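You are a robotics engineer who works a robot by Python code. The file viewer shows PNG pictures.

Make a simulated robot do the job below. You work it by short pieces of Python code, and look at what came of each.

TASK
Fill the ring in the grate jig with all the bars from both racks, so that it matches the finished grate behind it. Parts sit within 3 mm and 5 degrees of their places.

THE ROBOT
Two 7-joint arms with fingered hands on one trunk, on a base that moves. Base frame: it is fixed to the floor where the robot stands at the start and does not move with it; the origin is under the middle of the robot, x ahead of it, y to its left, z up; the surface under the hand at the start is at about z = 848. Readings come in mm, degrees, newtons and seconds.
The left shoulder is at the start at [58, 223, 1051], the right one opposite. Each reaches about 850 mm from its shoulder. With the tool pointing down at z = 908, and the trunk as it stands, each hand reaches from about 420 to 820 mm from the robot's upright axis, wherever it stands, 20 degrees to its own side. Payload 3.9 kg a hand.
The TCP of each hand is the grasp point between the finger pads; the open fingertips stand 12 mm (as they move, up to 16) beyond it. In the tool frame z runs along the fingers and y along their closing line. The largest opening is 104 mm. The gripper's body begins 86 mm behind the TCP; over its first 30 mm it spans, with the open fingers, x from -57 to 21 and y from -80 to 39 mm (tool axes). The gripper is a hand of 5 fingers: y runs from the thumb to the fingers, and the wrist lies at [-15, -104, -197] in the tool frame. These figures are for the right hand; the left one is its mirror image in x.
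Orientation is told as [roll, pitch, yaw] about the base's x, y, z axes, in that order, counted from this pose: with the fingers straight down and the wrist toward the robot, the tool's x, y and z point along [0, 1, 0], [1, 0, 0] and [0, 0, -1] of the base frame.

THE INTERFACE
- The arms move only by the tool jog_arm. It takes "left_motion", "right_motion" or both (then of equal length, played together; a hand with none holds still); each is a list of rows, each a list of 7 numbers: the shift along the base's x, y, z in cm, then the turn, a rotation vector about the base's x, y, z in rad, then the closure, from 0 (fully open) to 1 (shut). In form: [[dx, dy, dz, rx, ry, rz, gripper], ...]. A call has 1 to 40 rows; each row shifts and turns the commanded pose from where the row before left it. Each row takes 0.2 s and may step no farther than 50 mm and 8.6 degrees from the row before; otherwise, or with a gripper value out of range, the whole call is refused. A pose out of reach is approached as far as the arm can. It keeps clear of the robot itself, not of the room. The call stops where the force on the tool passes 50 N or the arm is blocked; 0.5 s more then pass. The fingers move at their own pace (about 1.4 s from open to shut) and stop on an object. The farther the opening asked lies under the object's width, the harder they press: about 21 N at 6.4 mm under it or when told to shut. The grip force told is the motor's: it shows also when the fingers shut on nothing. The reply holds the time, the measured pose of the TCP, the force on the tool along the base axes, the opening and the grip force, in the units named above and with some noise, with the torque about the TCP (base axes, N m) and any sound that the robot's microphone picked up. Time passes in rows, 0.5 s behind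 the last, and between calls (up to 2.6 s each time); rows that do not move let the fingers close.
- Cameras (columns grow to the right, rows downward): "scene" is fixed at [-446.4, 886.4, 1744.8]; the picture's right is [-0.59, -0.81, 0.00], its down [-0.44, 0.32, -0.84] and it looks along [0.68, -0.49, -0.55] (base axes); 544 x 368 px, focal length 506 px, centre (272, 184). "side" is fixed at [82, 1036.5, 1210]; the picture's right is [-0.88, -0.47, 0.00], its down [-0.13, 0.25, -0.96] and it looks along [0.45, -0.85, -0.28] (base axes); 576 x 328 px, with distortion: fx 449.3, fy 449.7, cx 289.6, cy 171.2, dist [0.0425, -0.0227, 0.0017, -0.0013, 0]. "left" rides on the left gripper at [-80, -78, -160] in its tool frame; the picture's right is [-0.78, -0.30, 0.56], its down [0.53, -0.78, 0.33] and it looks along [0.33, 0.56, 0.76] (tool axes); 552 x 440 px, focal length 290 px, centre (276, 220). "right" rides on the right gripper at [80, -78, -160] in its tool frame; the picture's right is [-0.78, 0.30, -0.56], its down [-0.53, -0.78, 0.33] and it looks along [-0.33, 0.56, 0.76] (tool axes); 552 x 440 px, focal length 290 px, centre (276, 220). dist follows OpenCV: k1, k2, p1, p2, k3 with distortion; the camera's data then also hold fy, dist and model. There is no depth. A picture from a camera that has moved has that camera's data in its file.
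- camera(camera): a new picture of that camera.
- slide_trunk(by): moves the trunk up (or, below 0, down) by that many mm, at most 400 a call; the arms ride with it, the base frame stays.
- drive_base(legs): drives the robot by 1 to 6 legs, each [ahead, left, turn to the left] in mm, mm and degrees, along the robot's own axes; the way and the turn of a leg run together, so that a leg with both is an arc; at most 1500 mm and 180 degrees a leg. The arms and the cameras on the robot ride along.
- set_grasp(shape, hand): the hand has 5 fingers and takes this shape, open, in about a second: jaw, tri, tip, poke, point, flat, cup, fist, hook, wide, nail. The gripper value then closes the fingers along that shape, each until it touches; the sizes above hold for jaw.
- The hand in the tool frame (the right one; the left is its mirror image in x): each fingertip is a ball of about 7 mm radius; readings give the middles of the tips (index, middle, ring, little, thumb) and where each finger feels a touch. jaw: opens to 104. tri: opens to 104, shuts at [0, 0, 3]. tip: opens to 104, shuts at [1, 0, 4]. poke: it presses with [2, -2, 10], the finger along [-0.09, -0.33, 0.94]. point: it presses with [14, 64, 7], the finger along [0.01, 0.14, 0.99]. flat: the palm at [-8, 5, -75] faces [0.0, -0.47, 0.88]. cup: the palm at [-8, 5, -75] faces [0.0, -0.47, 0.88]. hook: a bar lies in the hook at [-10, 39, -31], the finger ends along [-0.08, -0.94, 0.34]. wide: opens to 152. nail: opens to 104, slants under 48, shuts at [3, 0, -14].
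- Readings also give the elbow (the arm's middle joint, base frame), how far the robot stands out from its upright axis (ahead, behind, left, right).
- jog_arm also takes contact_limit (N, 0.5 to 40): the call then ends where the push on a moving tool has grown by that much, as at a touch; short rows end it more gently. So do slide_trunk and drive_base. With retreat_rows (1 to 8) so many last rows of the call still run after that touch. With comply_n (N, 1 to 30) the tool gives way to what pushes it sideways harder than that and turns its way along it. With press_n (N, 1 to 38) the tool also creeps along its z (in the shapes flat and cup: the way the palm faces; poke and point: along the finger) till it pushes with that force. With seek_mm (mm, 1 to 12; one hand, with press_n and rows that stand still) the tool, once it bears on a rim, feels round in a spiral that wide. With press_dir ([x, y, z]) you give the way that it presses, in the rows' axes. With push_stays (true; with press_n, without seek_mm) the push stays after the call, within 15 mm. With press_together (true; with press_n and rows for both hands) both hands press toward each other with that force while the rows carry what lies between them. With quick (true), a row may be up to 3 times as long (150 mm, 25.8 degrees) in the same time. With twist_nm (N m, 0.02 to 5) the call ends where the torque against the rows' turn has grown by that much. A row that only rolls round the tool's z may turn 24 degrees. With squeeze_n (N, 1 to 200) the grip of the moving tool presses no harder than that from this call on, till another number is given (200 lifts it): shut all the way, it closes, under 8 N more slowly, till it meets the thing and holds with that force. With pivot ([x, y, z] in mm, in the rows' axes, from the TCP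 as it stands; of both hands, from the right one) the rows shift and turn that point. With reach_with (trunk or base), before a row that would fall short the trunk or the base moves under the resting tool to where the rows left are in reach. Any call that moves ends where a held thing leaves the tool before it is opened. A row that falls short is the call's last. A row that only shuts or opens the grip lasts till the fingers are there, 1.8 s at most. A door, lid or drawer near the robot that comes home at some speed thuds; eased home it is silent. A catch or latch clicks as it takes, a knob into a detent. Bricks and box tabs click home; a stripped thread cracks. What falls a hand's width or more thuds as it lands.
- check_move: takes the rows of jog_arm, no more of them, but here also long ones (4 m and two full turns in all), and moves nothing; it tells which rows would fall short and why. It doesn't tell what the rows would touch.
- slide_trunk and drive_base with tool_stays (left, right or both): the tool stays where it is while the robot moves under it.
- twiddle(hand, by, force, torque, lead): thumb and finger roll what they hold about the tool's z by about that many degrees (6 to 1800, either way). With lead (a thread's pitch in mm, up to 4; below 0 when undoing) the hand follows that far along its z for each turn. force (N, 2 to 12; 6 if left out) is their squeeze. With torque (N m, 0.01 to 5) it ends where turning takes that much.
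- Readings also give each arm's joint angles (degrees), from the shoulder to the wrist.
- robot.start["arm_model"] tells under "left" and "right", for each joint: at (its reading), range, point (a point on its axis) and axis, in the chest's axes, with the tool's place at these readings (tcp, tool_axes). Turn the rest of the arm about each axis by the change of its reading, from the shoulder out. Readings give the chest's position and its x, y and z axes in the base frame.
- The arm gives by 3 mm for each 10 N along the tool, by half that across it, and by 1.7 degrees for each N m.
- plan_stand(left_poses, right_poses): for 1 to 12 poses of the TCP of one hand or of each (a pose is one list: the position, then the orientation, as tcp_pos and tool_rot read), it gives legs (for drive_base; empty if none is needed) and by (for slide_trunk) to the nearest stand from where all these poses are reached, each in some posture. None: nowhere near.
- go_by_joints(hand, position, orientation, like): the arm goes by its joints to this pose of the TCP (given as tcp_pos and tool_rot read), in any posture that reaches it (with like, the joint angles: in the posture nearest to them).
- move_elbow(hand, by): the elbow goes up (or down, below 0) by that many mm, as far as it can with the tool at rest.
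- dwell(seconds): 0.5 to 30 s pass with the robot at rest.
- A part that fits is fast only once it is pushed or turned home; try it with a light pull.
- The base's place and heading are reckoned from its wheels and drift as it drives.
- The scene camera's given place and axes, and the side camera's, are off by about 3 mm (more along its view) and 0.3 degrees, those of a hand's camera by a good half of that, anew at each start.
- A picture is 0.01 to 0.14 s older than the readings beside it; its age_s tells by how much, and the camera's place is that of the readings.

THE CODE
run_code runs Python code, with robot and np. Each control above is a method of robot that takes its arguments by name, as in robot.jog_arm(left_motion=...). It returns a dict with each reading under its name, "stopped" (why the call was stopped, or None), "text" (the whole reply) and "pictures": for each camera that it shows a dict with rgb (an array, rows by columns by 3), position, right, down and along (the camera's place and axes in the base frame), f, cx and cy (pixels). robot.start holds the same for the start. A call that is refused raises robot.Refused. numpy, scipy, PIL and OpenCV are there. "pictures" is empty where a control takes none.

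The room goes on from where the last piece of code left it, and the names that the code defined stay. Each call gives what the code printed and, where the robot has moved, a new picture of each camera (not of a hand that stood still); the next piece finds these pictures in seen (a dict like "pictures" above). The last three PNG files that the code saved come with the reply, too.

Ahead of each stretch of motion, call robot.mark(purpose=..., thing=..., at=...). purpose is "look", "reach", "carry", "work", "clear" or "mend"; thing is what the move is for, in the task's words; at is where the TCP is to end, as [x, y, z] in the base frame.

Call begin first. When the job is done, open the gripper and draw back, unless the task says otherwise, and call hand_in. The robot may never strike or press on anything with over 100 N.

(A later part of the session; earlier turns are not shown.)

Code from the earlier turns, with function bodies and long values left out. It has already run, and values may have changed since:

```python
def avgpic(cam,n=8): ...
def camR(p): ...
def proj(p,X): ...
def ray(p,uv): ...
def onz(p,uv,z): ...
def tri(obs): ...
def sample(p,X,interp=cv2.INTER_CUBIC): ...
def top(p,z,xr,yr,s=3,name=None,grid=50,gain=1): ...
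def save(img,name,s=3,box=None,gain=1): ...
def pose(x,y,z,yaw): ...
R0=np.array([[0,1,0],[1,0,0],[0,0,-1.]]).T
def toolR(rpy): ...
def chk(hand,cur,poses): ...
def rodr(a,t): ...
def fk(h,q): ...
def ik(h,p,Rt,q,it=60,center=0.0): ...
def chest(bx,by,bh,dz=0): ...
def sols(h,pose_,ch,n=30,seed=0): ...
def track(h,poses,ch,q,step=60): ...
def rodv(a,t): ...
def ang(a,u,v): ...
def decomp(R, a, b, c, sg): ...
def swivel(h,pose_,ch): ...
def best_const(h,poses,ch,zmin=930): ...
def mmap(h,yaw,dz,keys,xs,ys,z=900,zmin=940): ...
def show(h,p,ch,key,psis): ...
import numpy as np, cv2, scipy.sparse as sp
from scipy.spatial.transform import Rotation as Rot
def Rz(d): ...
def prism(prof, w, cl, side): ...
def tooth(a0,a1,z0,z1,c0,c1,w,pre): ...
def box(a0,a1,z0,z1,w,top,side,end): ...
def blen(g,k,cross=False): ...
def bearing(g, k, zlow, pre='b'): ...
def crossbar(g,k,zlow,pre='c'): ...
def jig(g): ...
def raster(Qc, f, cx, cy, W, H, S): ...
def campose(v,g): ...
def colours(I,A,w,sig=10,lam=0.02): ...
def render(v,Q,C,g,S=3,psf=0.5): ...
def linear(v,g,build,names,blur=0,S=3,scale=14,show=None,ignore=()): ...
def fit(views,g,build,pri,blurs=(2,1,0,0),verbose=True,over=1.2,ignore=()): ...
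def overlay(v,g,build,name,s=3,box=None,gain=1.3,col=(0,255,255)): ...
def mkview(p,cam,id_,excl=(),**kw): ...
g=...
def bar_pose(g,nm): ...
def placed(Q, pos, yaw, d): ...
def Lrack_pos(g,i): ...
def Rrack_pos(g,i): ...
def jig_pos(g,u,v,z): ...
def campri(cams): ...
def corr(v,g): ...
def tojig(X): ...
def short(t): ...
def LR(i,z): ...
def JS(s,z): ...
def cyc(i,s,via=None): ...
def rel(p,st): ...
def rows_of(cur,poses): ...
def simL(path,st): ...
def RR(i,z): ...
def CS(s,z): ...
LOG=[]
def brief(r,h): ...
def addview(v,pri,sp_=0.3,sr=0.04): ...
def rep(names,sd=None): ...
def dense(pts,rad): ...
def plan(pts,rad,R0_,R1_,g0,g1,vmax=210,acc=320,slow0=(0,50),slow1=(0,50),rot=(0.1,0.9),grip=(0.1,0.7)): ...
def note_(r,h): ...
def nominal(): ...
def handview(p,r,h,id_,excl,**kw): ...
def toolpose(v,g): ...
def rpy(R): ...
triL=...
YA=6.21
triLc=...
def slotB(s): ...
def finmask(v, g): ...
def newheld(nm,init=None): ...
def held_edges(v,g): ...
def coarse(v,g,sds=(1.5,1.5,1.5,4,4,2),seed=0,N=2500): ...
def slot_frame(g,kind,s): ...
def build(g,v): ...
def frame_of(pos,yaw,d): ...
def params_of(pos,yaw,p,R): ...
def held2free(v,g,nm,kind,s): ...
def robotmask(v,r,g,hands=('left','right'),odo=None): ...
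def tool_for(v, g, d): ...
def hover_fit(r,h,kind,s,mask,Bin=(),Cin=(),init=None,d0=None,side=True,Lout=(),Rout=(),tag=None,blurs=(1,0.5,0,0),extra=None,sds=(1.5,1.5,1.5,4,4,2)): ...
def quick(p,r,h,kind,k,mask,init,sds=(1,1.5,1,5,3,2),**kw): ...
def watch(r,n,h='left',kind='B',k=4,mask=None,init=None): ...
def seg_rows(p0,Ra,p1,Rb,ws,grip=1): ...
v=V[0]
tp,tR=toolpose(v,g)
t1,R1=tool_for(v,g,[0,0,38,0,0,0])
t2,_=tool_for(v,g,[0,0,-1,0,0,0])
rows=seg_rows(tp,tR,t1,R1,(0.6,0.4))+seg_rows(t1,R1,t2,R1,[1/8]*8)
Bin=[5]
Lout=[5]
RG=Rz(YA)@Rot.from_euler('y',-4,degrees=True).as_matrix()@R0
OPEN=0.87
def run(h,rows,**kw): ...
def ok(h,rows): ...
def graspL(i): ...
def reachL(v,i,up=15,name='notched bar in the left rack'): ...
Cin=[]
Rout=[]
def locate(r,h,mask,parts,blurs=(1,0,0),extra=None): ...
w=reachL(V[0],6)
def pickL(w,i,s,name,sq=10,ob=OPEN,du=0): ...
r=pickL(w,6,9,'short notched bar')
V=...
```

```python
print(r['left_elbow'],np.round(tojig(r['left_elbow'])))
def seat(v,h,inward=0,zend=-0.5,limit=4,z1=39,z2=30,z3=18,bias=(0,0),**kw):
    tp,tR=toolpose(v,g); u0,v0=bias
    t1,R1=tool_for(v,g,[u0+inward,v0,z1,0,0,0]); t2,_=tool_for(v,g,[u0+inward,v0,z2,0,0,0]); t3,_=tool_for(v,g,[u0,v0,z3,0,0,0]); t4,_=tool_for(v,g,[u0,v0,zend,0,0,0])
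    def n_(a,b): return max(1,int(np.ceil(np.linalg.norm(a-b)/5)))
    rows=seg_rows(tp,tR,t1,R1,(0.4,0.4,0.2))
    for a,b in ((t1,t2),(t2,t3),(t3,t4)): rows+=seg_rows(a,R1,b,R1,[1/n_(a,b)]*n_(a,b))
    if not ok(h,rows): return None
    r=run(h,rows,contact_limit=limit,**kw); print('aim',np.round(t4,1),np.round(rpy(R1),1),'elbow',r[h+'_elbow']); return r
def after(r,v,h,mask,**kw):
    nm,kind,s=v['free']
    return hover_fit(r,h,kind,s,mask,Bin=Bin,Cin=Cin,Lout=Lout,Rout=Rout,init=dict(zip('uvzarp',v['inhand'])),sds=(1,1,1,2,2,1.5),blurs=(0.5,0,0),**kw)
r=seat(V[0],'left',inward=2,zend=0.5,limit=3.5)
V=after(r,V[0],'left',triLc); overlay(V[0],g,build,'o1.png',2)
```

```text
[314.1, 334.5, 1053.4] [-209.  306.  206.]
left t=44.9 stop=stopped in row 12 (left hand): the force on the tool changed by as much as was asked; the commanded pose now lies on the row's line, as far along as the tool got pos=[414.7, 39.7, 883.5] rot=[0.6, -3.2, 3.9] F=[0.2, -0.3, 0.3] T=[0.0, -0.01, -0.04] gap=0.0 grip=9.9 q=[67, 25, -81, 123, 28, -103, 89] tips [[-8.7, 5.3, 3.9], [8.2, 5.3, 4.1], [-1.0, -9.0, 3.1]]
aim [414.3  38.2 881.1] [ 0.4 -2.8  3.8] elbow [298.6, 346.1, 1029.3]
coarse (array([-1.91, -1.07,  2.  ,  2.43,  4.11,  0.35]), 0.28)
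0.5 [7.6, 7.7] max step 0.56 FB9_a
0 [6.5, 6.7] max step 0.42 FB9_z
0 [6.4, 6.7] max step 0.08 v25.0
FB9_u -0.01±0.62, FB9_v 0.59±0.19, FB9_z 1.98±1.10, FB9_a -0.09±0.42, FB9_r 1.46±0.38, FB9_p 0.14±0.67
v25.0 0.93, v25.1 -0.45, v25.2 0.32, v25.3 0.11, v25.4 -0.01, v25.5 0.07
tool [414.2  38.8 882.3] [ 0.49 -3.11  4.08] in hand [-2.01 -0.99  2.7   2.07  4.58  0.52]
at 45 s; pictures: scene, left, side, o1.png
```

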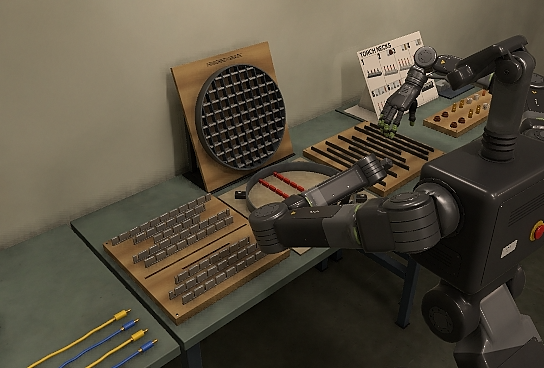

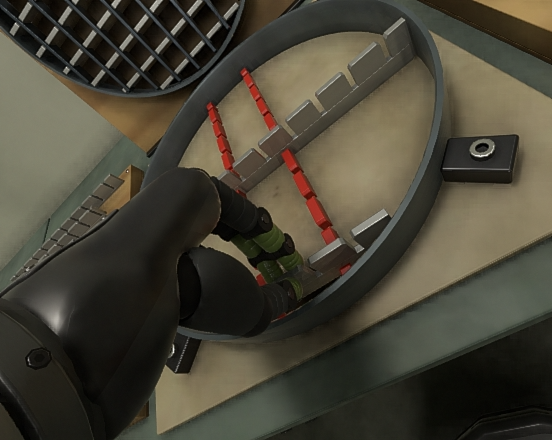

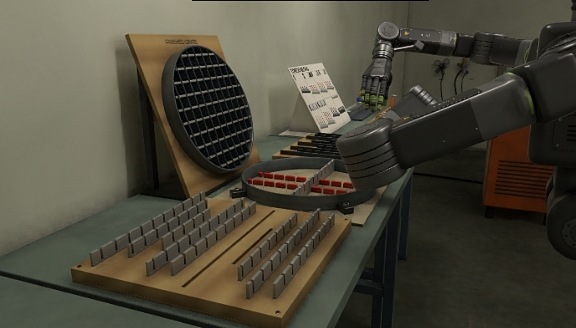

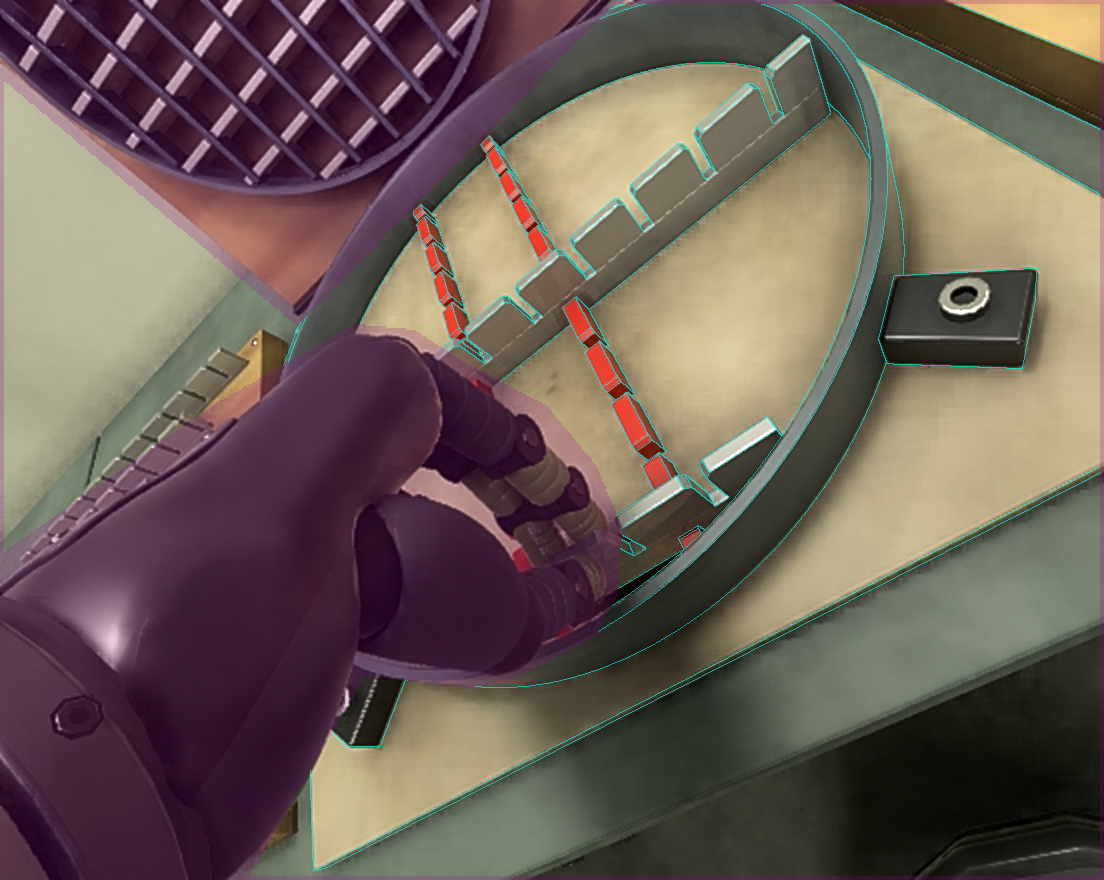

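```python
def done(v):
    nm,kind,s=v['free']; d=bar_pose(g,nm); (Bin if kind=='B' else Cin).append(s)
    for a,x in zip('uvzarp',(0,d[1],0,0,0,0)): g['%s%d_%s'%(kind,s,a)]=float(x)
OPEN=0.905
def cycleL(V,i,s,name,**kw):
    done(V[0]); w=reachL(V[0],i,name=name)
    r=pickL(w,i,s,name,ob=OPEN,**kw)
    V=hover_fit(r,'left','B',s,triLc,Bin=Bin,Lout=Lout,init=dict(u=-1.2,z=1.8,v=-0.5,r=4,p=0,a=0),sds=(1.2,1.2,1.2,3,3,2),blurs=(0.7,0,0)); overlay(V[0],g,build,'o1.png',2)
    return r,V
r,V=cycleL(V,7,8,'second shortest notched bar')
```

```text
left t=46.4 stop=None pos=[414.8, 39.8, 883.2] rot=[0.5, -3.2, 3.9] F=[1.8, 0.3, 0.9] T=[0.0, 0.05, 0.01] gap=11.1 grip=0.0 q=[67, 25, -81, 123, 28, -103, 89] tips [[-8.7, 14.0, 4.1], [8.1, 10.6, 4.2], [-0.7, -12.6, 1.7]]
left t=51.2 stop=None pos=[443.3, 428.5, 899.4] rot=[-0.3, -3.8, 5.8] F=[-0.4, 0.1, -0.6] T=[-0.03, -0.02, 0.0] gap=8.8 grip=0.0 q=[56, 88, -66, 115, 55, -47, 47] tips [[-9.5, 12.2, 4.2], [8.0, 12.3, 4.5], [0.3, -13.3, 3.0]]
1 [11.2] max step 0.47 v27.1
0 [7.5] max step 0.33 v27.2
0 [6.9] max step 0.24 v27.1
error [-1.43 -0.1  -0.94] [-0.38  0.27 -0.39]
left t=53.4 stop=None pos=[444.9, 426.8, 884.7] rot=[0.2, -4.0, 6.2] F=[0.1, -0.4, 0.1] T=[0.02, -0.04, 0.02] gap=0.2 grip=10.1 q=[54, 87, -66, 115, 51, -46, 50] tips [[-7.9, 5.9, 4.1], [7.8, 6.9, 4.6], [0.2, -8.2, 3.5]]
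left t=58.5 stop=None pos=[446.0, 40.0, 928.3] rot=[0.3, -4.0, 6.2] F=[0.2, -0.2, -2.7] T=[0.0, 0.02, 0.03] gap=0.2 grip=9.8 q=[72, 24, -76, 120, 33, -105, 87] tips [[-9.8, 5.9, 4.5], [7.8, 6.9, 4.6], [0.2, -8.2, 3.5]]
hover aim [444.   40.6 927.4]
coarse (array([-0.36,  0.52,  1.72, -1.68,  2.93,  2.09]), 0.294)
0.7 [8.1, 8.2] max step 0.45 FB8_z
0 [6.4, 6.9] max step 0.21 FB8_r
0 [6.4, 6.9] max step 0.09 v29.0
FB8_u -0.14±0.12, FB8_v -0.12±0.07, FB8_z 47.95±0.22, FB8_a -1.79±0.06, FB8_r -1.11±0.13, FB8_p 2.09±0.12
v29.0 -0.94, v29.1 -1.02, v29.2 -0.61, v29.3 0.21, v29.4 -0.01, v29.5 0.10
tool [444.7  39.9 928.7] [ 0.24 -3.88  6.41] in hand [-0.67  0.68  2.18 -1.81  2.76  2.46]
at 58 s; pictures: scene, left, side, o1.png
```

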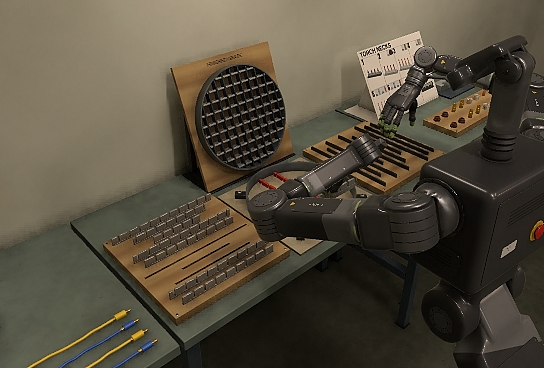

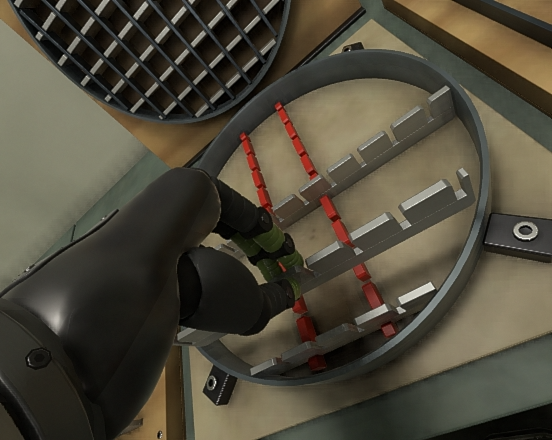

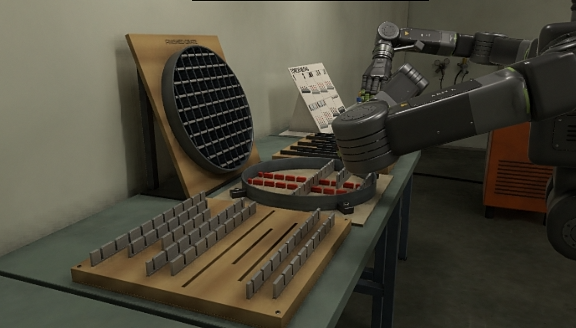

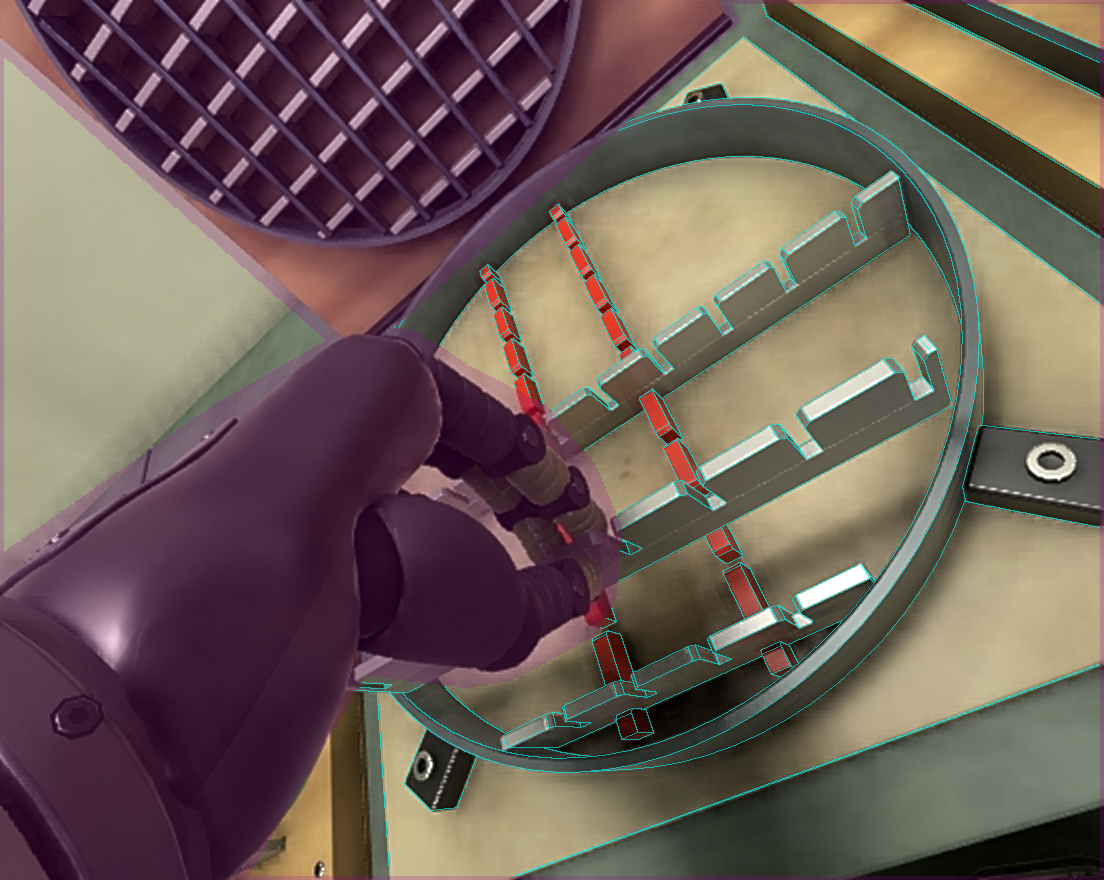

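```python
r=seat(V[0],'left',inward=1.5,zend=0,limit=4,bias=(0,-0.3))
V=after(r,V[0],'left',triLc); overlay(V[0],g,build,'o1.png',2)
tp,tR=toolpose(V[0],g); cur=list(r['left_tcp_pos'])+list(r['left_tool_rot'])
def P4(p,z): return [p[0],p[1],z,0,-4,YA]
def cyc4(i,s): a=Lrack_pos(g,i); b=slotB(s); return [P4(a,930),P4(a,885),P4(a,945),P4(b,945),P4(b,882),P4(b,930)]
print(short(chk('left',cur,[P4(tp,930)]+cyc4(9,7)+cyc4(8,6)+cyc4(0,4)[:-1])))
```

```text
left t=61.2 stop=None pos=[444.7, 39.2, 881.2] rot=[2.5, -3.2, 7.9] F=[-0.2, 0.1, 1.1] T=[0.01, -0.01, -0.04] gap=0.2 grip=10.1 q=[69, 23, -81, 116, 28, -103, 89] tips [[-9.6, 5.9, 3.9], [7.8, 6.9, 4.6], [-0.3, -8.4, 3.2]]
aim [444.8  39.8 880.7] [ 2.4 -2.8  8. ] elbow [305.7, 334.2, 1036.5]
coarse (array([-0.34,  0.5 ,  1.65, -1.56,  2.5 ,  2.22]), 0.253)
0.5 [7.6, 7.9] max step 0.41 FB8_r
0 [6.4, 6.9] max step 0.29 FB8_r
0 [6.3, 6.9] max step 0.07 v30.0
FB8_u 0.09±0.14, FB8_v -0.37±0.06, FB8_z 0.54±0.25, FB8_a 0.03±0.08, FB8_r 0.13±0.32, FB8_p 0.01±0.15
v30.0 -0.39, v30.1 -1.02, v30.2 0.44, v30.3 0.17, v30.4 -0.02, v30.5 0.08
tool [444.8  39.9 881.3] [ 2.36 -3.1   8.04] in hand [-0.51  0.55  2.15 -1.77  3.16  2.46]
every row is in reach
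at 61 s; pictures: scene, left, side, o1.png
```

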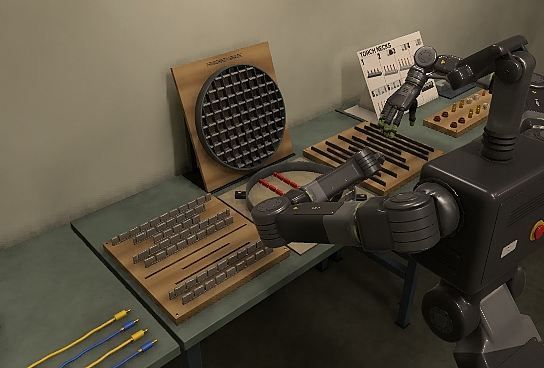

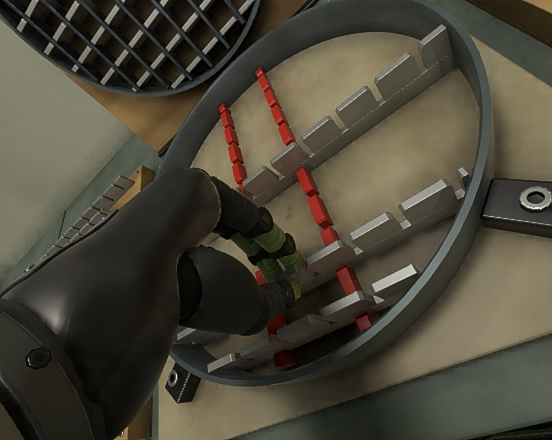

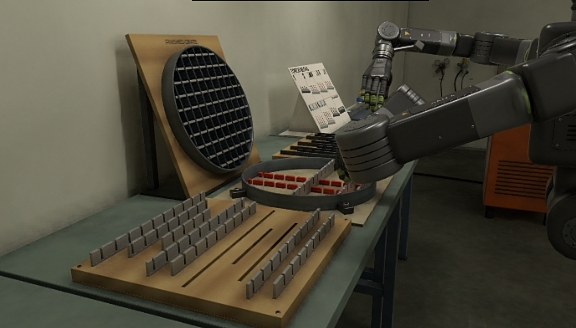

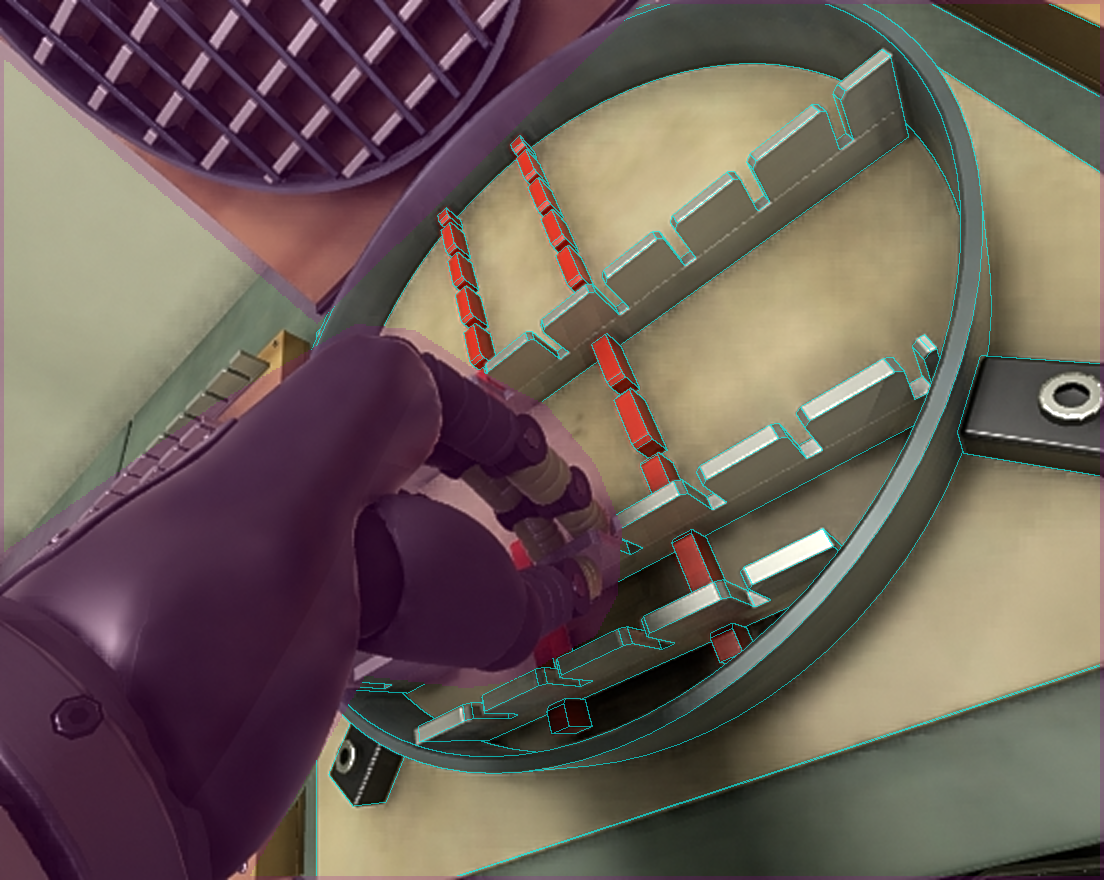

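```python
def reachL(v,i,up=12,name='notched bar in the left rack',ff=(1.3,0.2,1.5)):
    tp,tR=toolpose(v,g); tg=graspL(i)+[0,0,up]; t2=tg+ff
    rows=plan([tp,np.r_[tp[:2],932],np.r_[t2[:2],932],t2],[(32,70),(70,26)],tR,RG,OPEN,OPEN,vmax=230,slow0=(10,70),slow1=(8,60),rot=(0.15,0.8))
    if not ok('left',rows): return None
    robot.mark(purpose='clear',thing='notched bar in the ring',at=(tp+[0,0,25]).tolist())
    run('left',[[0,0,0,0,0,0,OPEN]])
    robot.mark(purpose='reach',thing=name,at=graspL(i).tolist())
    r=run('left',rows); w=locate(r,'left',triL,'L'); print('error',np.round(toolpose(w,g)[0]-tg,2),np.round(rpy(toolpose(w,g)[1])-rpy(RG),2)); return w
OPEN=0.89
r,V=cycleL(V,9,7,'middle-length notched bar')
```

```text
left t=62.7 stop=None pos=[444.5, 40.1, 880.3] rot=[2.4, -3.1, 8.0] F=[-0.2, 0.2, -0.5] T=[0.01, -0.02, 0.03] gap=10.8 grip=0.1 q=[68, 23, -81, 116, 28, -103, 89] tips [[-9.2, 13.3, 4.5], [7.9, 12.6, 4.2], [0.4, -14.2, 2.3]]
left t=67.5 stop=None pos=[376.1, 422.6, 898.5] rot=[0.1, -4.0, 6.3] F=[0.6, 0.5, 0.0] T=[0.02, -0.01, 0.03] gap=10.8 grip=0.1 q=[58, 100, -73, 128, 48, -43, 56] tips [[-9.2, 13.3, 4.5], [7.9, 12.6, 4.2], [0.4, -14.2, 2.3]]
1 [10.1] max step 0.69 v32.0
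0 [7.4] max step 0.15 v32.0
0 [6.9] max step 0.08 v32.1
error [0.03 1.52 1.14] [-0.05  0.14  0.14]
left t=69.3 stop=None pos=[378.9, 420.0, 883.5] rot=[0.1, -3.9, 6.3] F=[-0.3, -0.4, -0.2] T=[-0.02, 0.01, -0.02] gap=1.4 grip=10.4 q=[57, 98, -75, 127, 45, -42, 58] tips [[-8.5, 8.3, 3.0], [8.2, 8.4, 4.5], [0.2, -8.4, 3.1]]
left t=74.4 stop=None pos=[476.6, 43.5, 926.8] rot=[0.1, -4.0, 5.9] F=[0.4, -1.1, -4.3] T=[-0.02, -0.02, 0.01] gap=0.4 grip=9.6 q=[73, 24, -75, 114, 33, -100, 83] tips [[-8.4, 8.5, 3.9], [10.0, 6.6, 4.6], [0.2, -8.4, 3.1]]
hover aim [475.8  44.  927.4]
coarse (array([ 0.41,  0.64,  3.27,  4.69,  4.63, -0.96]), 0.297)
0.7 [8.8, 8.1] max step 0.42 FB7_r
0 [6.8, 6.8] max step 0.32 FB7_r
0 [6.6, 6.8] max step 0.18 v34.0
FB7_u 1.06±0.11, FB7_v -0.09±0.08, FB7_z 47.09±0.18, FB7_a 4.32±0.05, FB7_r 0.62±0.12, FB7_p -0.35±0.09
v34.0 -0.29, v34.1 -0.01, v34.2 0.00, v34.3 0.18, v34.4 -0.13, v34.5 0.05
tool [476.9  43.3 926.6] [ 0.02 -3.83  5.94] in hand [ 0.24  0.77  3.38  4.58  4.44 -0.63]
at 74 s; pictures: scene, left, side, o1.png
```

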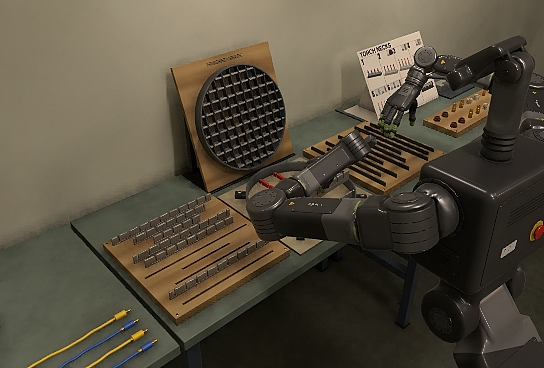

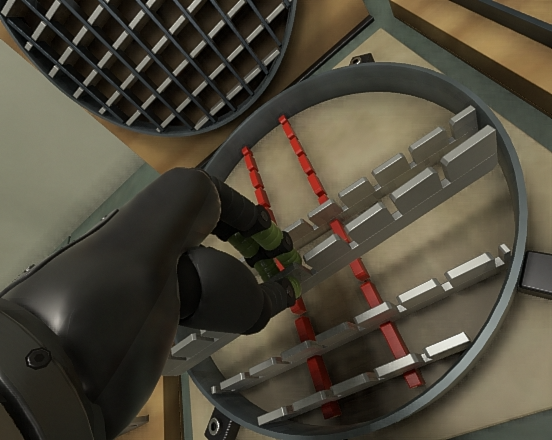

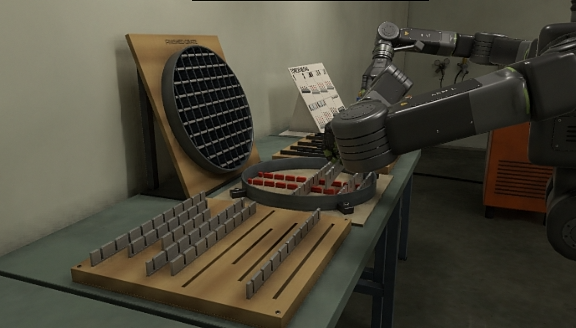

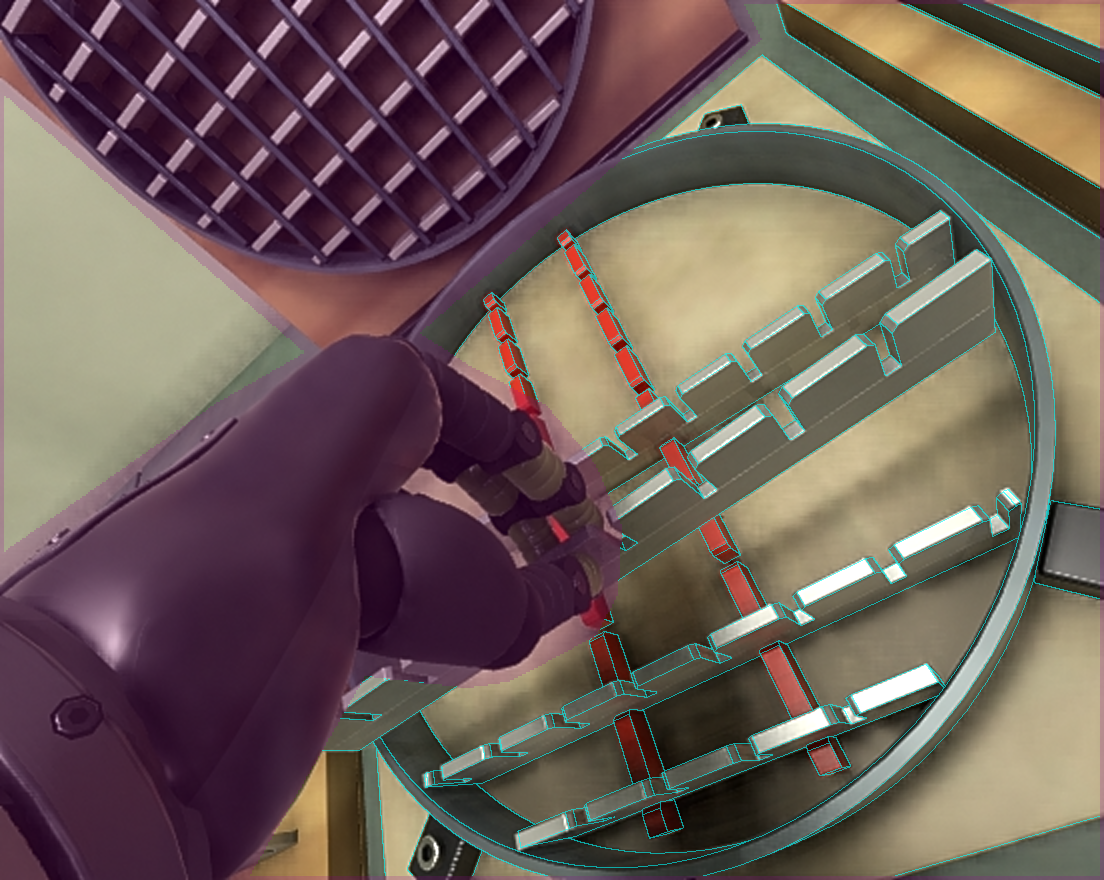

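```python
def steady(v,h,mask,tol=0.6):
    nm,kind,s=v['free']; r=robot.dwell(seconds=0.5); LOG.append(r); p=robot.camera(camera=h)['pictures'][h]
    ini=dict(zip('uvzarp',v['inhand'])); sd_=(0.4,0.4,0.3,2,0.7,0.5)
    a=quick(dict(p,rgb=v['I']),r,h,kind,min(s,9-s),mask,ini,sds=sd_)[0]; b=quick(p,r,h,kind,min(s,9-s),mask,ini,sds=sd_)[0]
    print('change in hand',np.round(b-a,2)); return abs(b[3]-a[3])<tol
if steady(V[0],'left',triLc):
    r=seat(V[0],'left',inward=2,zend=0,limit=4.5,bias=(0,0.1))
    V=after(r,V[0],'left',triLc); overlay(V[0],g,build,'o1.png',2)
```

```text
change in hand [-0.09  0.09 -0.07 -0.18 -0.19 -0.21]
left t=77.4 stop=stopped in row 10 (left hand): the force on the tool changed by as much as was asked; the commanded pose now lies on the row's line, as far along as the tool got pos=[477.5, 43.9, 899.0] rot=[-0.1, -4.7, 1.6] F=[-0.1, -0.7, -1.7] T=[-0.02, 0.02, -0.01] gap=1.9 grip=9.8 q=[70, 26, -77, 114, 30, -94, 80] tips [[-8.9, 7.6, 4.4], [9.4, 6.9, 3.3], [0.2, -8.4, 3.1]]
aim [475.8  43.4 879.5] [-0.3 -4.5  1.6] elbow [304.8, 349.4, 1041.9]
coarse (array([0.24, 1.67, 3.26, 1.51, 3.48, 6.58]), 0.239)
0.5 [8.2, 7.7] max step 0.40 v36.0
0 [6.7, 6.7] max step 0.22 v36.0
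0 [6.6, 6.7] max step 0.18 v36.0
FB7_u 0.76±0.09, FB7_v 0.70±0.06, FB7_z 18.33±0.14, FB7_a -3.62±0.05, FB7_r -1.34±0.12, FB7_p 7.06±0.07
v36.0 1.41, v36.1 -0.45, v36.2 0.59, v36.3 0.14, v36.4 0.10, v36.5 0.12
tool [476.8  43.1 897.7] [ 0.03 -4.7   1.78] in hand [-0.04  1.77  3.56  1.42  3.39  6.99]
at 77 s; pictures: scene, left, side, o1.png
```

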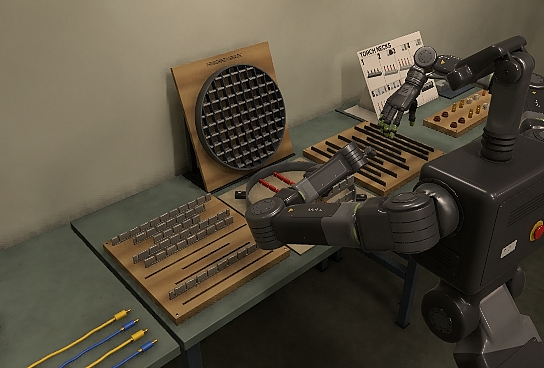

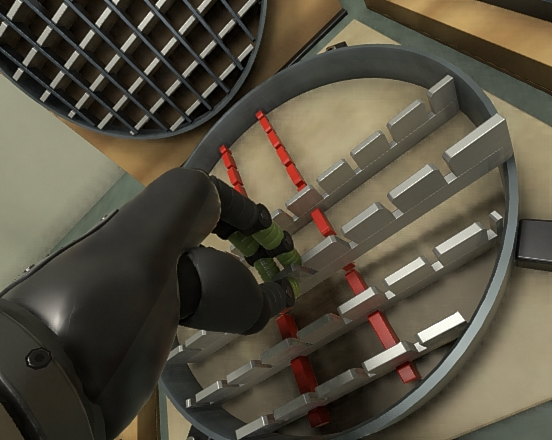

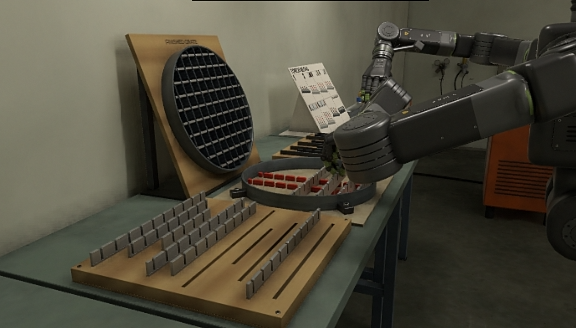

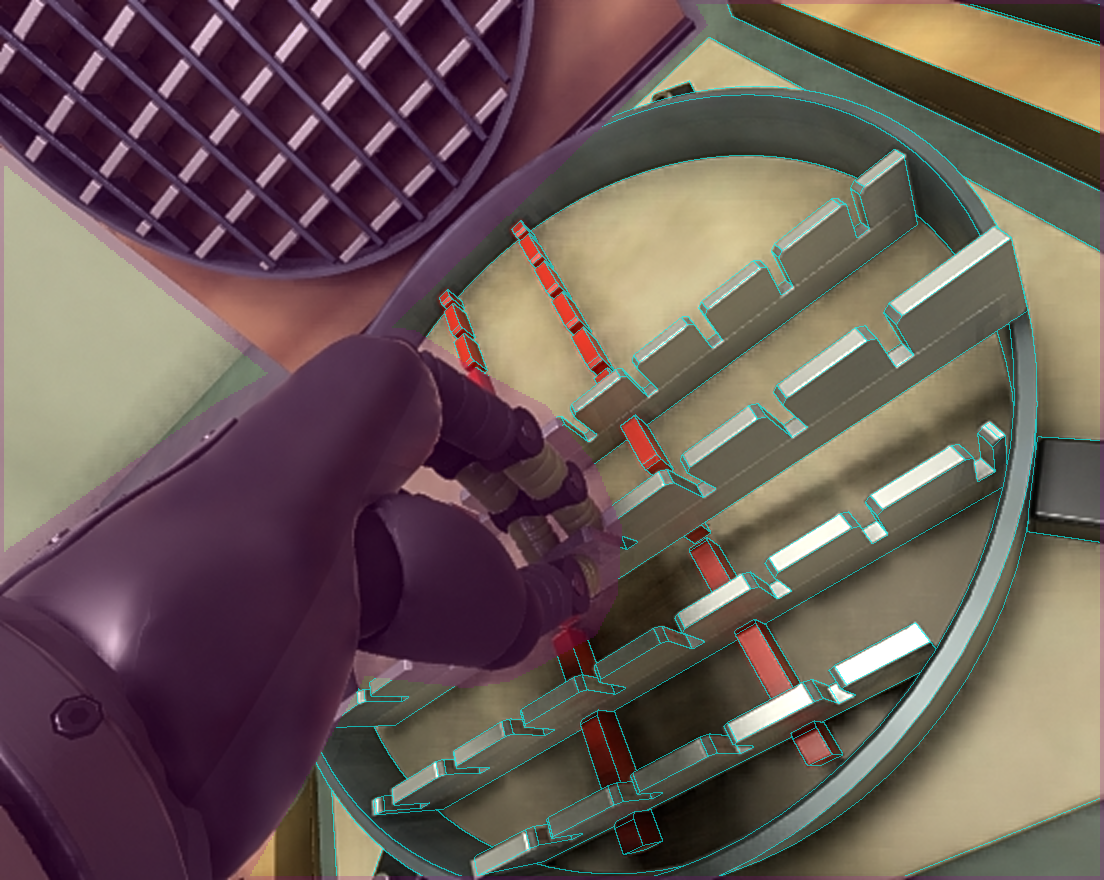

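```python
def smooth(n):
    u=np.linspace(0,1,n+1); return np.diff(u*u*(3-2*u))
v=V[0]; tp,tR=toolpose(v,g); t1,R1=tool_for(v,g,[2,0.1,42,0,0,0])
rv=Rot.from_matrix(R1@tR.T).as_rotvec(); wt=np.r_[smooth(6),0,0]; wr=np.r_[0,smooth(7)]
rows=[[float(x) for x in np.r_[(t1-tp)/10*a,rv*b,1]] for a,b in zip(wt,wr)]
print(np.round(t1,1),np.round(rpy(R1),1))
robot.mark(purpose='mend',thing='middle-length notched bar',at=t1.tolist())
if ok('left',rows):
    r=run('left',rows); V=after(r,v,'left',triLc); overlay(V[0],g,build,'o1.png',2)
```

```text
[478.1  43.1 921.1] [ 7.1 -3.2  4.8]
left t=79.5 stop=None pos=[478.7, 42.7, 921.6] rot=[7.1, -3.5, 4.6] F=[-0.1, -0.8, -2.6] T=[0.02, 0.0, 0.01] gap=0.7 grip=10.2 q=[74, 21, -77, 110, 33, -105, 79] tips [[-8.9, 7.6, 4.4], [9.4, 7.3, 4.0], [0.2, -8.4, 3.1]]
coarse (array([0.18, 1.83, 2.93, 0.3 , 3.6 , 7.76]), 0.289)
0.5 [7.7, 7.8] max step 0.23 FB7_u
0 [6.4, 6.7] max step 0.08 v37.0
0 [6.3, 6.7] max step 0.06 v37.0
FB7_u 1.79±0.10, FB7_v -0.26±0.06, FB7_z 42.13±0.14, FB7_a -1.17±0.05, FB7_r 0.26±0.11, FB7_p 0.65±0.08
v37.0 0.28, v37.1 -0.10, v37.2 -0.12, v37.3 0.09, v37.4 0.07, v37.5 0.06
tool [477.8  42.7 921.7] [ 7.13 -3.44  4.79] in hand [0.04 1.74 3.12 0.32 3.74 7.75]
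at 79 s; pictures: scene, left, side, o1.png
```

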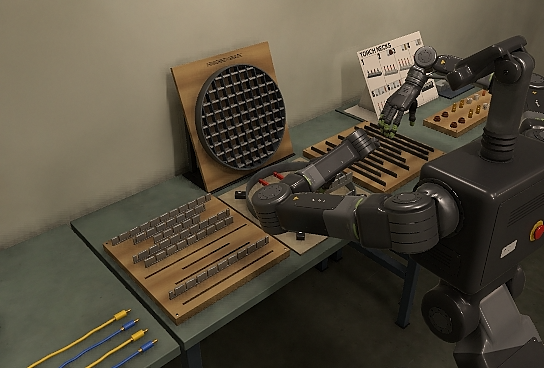

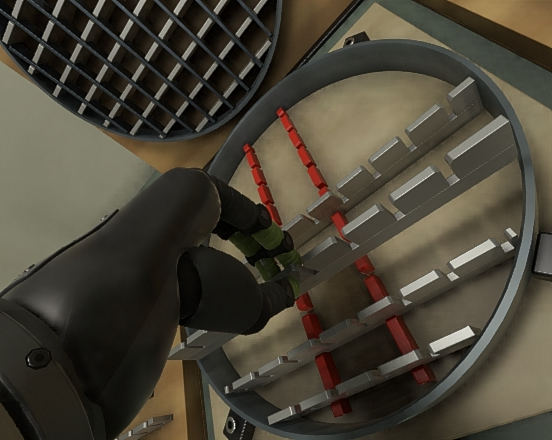

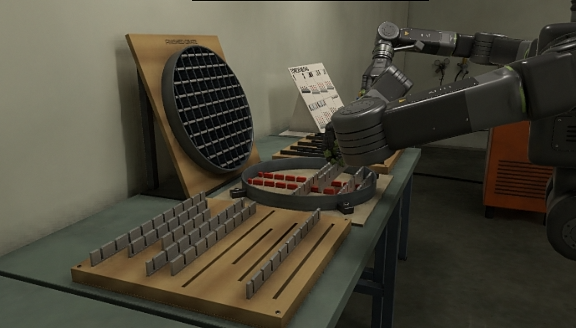

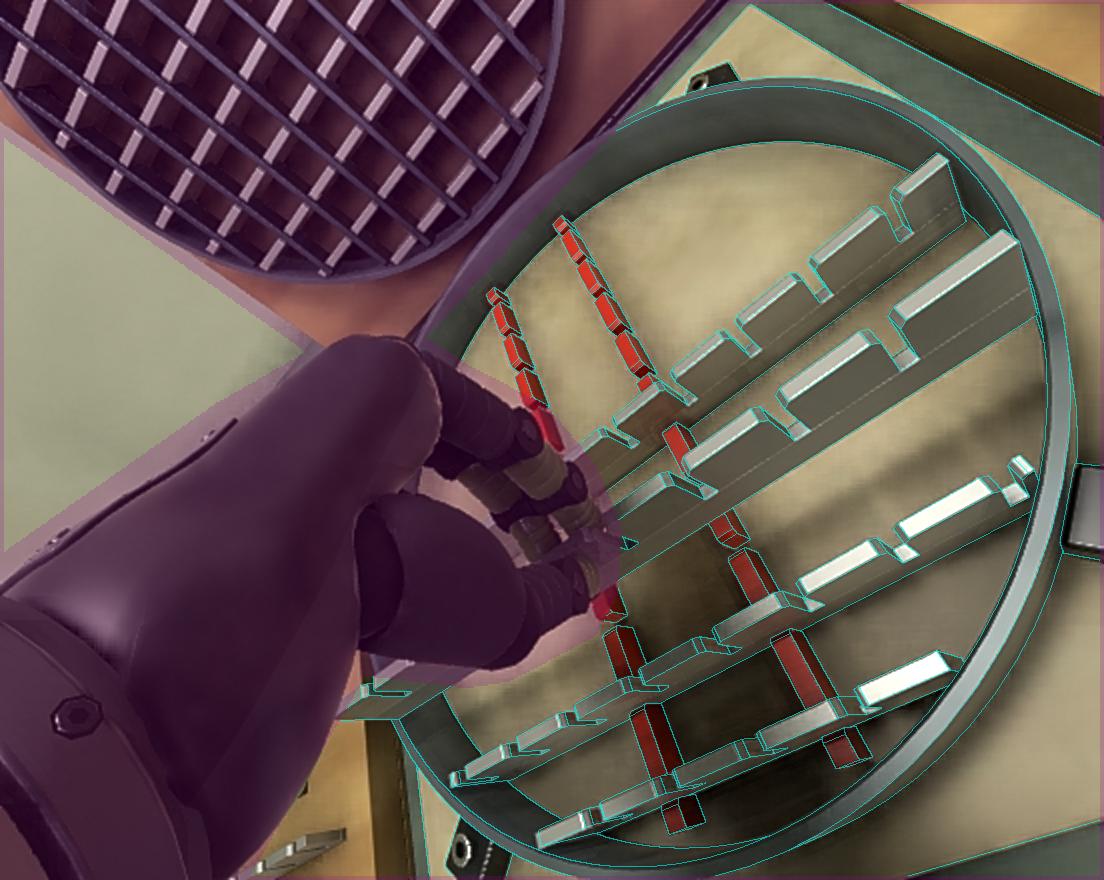

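```python
def seat(v,h,inward=0,zend=-0.5,limit=4,z1=40,z2=30,z3=17,bias=(0,0),**kw):
    tp,tR=toolpose(v,g); u0,v0=bias
    t1,R1=tool_for(v,g,[u0+inward,v0,z1,0,0,0]); t2,_=tool_for(v,g,[u0+inward,v0,z2,0,0,0]); t3,_=tool_for(v,g,[u0,v0,z3,0,0,0]); t4,_=tool_for(v,g,[u0,v0,zend,0,0,0])
    def n_(a,b): return max(1,int(np.ceil(np.linalg.norm(a-b)/5)))
    an=np.degrees(Rot.from_matrix(R1@tR.T).magnitude())
    rows=seg_rows(tp,tR,t1,R1,smooth(int(np.clip(2+an,3,7))))
    for a,b in ((t1,t2),(t2,t3),(t3,t4)): rows+=seg_rows(a,R1,b,R1,[1/n_(a,b)]*n_(a,b))
    if not ok(h,rows): return None
    r=run(h,rows,contact_limit=limit,**kw); print('aim',np.round(t4,1),np.round(rpy(R1),1),'elbow',r[h+'_elbow']); return r
robot.mark(purpose='carry',thing='middle-length notched bar',at=tool_for(V[0],g,[0]*6)[0].tolist())
r=seat(V[0],'left',inward=5,zend=0,limit=4.5,bias=(0,0.1))
V=after(r,V[0],'left',triLc); overlay(V[0],g,build,'o1.png',2)
```

```text
left t=82.5 stop=None pos=[473.5, 42.7, 881.2] rot=[7.6, -3.6, 5.7] F=[0.3, -0.3, -1.5] T=[0.01, -0.01, 0.0] gap=1.1 grip=10.1 q=[71, 21, -81, 109, 29, -102, 82] tips [[-8.9, 7.6, 4.4], [8.1, 7.2, 3.4], [0.2, -8.4, 3.1]]
aim [476.1  42.9 879.6] [ 7.8 -3.7  5.9] elbow [318.5, 321.9, 1045.5]
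coarse (array([-0.01,  1.07,  2.72,  0.87,  1.53,  7.09]), 0.249)
0.5 [8.6, 7.7] max step 0.41 FB7_r
0 [6.7, 6.7] max step 0.51 FB7_r
0 [6.6, 6.7] max step 0.08 v38.2
FB7_u -1.28±0.10, FB7_v 0.01±0.05, FB7_z 0.51±0.14, FB7_a 0.21±0.05, FB7_r -1.14±0.27, FB7_p -0.06±0.08
v38.0 -0.27, v38.1 -0.86, v38.2 1.33, v38.3 0.08, v38.4 -0.02, v38.5 0.13
tool [474.8  43.2 880.3] [ 7.47 -3.66  5.8 ] in hand [-0.07  1.2   3.01  0.65  2.6   7.37]
at 82 s; pictures: scene, left, side, o1.png
```

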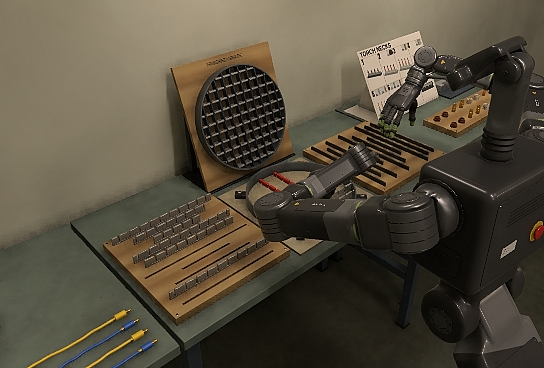

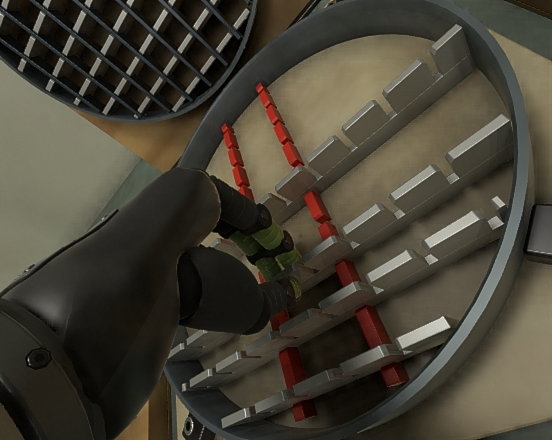

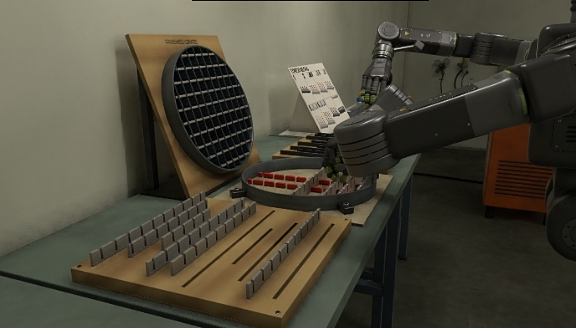

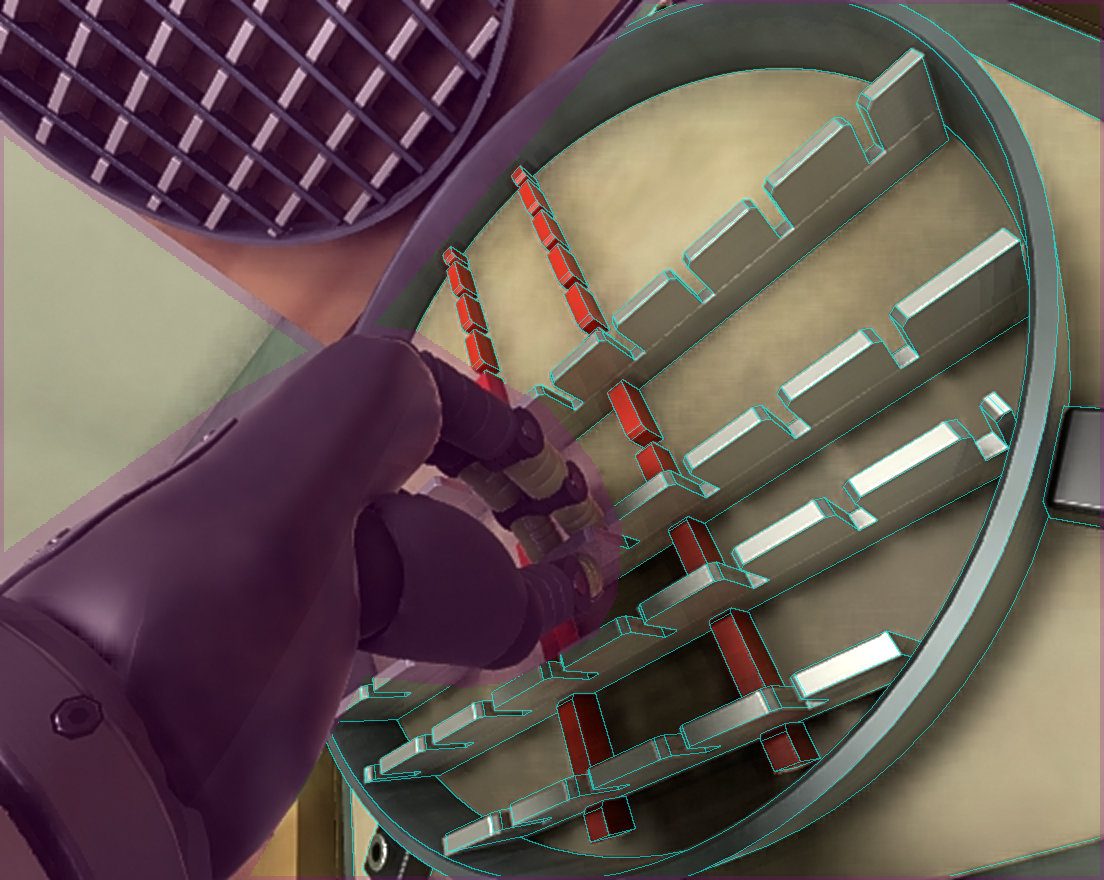

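```python
g['bh']=35.4
def cycleL(V,i,s,name,**kw):
    done(V[0]); w=reachL(V[0],i,name=name)
    r=pickL(w,i,s,name,ob=OPEN,**kw)
    V=hover_fit(r,'left','B',s,triLc,Bin=Bin,Lout=Lout,init=dict(u=-0.7,z=2.2,v=0,r=4,p=0,a=0),sds=(1.2,1.2,1.2,3,3,2),blurs=(0.7,0,0)); overlay(V[0],g,build,'o1.png',2)
    return r,V
r,V=cycleL(V,8,6,'second longest notched bar',du=4)
```

```text
left t=84.0 stop=None pos=[475.3, 42.8, 879.8] rot=[7.6, -3.6, 5.7] F=[-0.1, -0.2, 0.0] T=[0.0, 0.01, 0.0] gap=9.6 grip=0.1 q=[71, 21, -81, 109, 29, -102, 82] tips [[-9.0, 11.9, 3.9], [7.7, 12.1, 4.6], [0.1, -13.0, 2.7]]
left t=88.7 stop=None pos=[411.3, 424.6, 896.9] rot=[0.0, -4.0, 6.4] F=[0.3, -0.7, -1.0] T=[-0.01, 0.01, 0.02] gap=9.6 grip=0.1 q=[56, 94, -69, 122, 51, -45, 52] tips [[-9.0, 11.9, 3.9], [7.7, 12.1, 4.6], [0.1, -13.0, 2.7]]
1 [8.9] max step 0.76 v40.0
0 [7.1] max step 0.19 v40.0
0 [6.8] max step 0.18 v40.2
error [1.76 0.8  1.16] [-0.05  0.15  0.24]
left t=90.4 stop=None pos=[410.1, 423.5, 884.7] rot=[0.1, -4.1, 6.0] F=[0.9, -0.6, -0.4] T=[0.04, 0.0, 0.0] gap=1.8 grip=10.0 q=[55, 93, -70, 121, 48, -43, 54] tips [[-9.1, 8.5, 4.3], [9.2, 7.8, 3.5], [-0.2, -7.7, 2.9]]
left t=95.7 stop=None pos=[511.3, 46.7, 927.0] rot=[0.1, -4.1, 6.0] F=[-0.1, 0.8, -3.5] T=[0.02, -0.02, 0.01] gap=1.7 grip=10.1 q=[73, 24, -74, 108, 33, -96, 78] tips [[-9.2, 7.4, 3.6], [9.0, 7.7, 4.1], [-0.2, -7.7, 2.9]]
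hover aim [511.6  48.  927.8]
coarse (array([-0.05,  0.29,  2.67, -0.86,  3.  ,  0.79]), 0.267)
0.7 [8.7, 7.8] max step 0.27 FB6_p
0 [6.7, 6.6] max step 0.13 FB6_z
0 [6.6, 6.6] max step 0.03 v42.0
FB6_u 2.32±0.12, FB6_v -0.29±0.07, FB6_z 46.80±0.21, FB6_a -1.26±0.05, FB6_r -0.81±0.12, FB6_p 0.91±0.09
v42.0 -0.87, v42.1 0.19, v42.2 -0.12, v42.3 0.10, v42.4 -0.02, v42.5 -0.02
tool [510.2  47.1 927.4] [ 0.09 -3.94  5.98] in hand [-0.06  0.45  2.72 -0.94  3.12  1.07]
at 96 s; pictures: scene, left, side, o1.png
```

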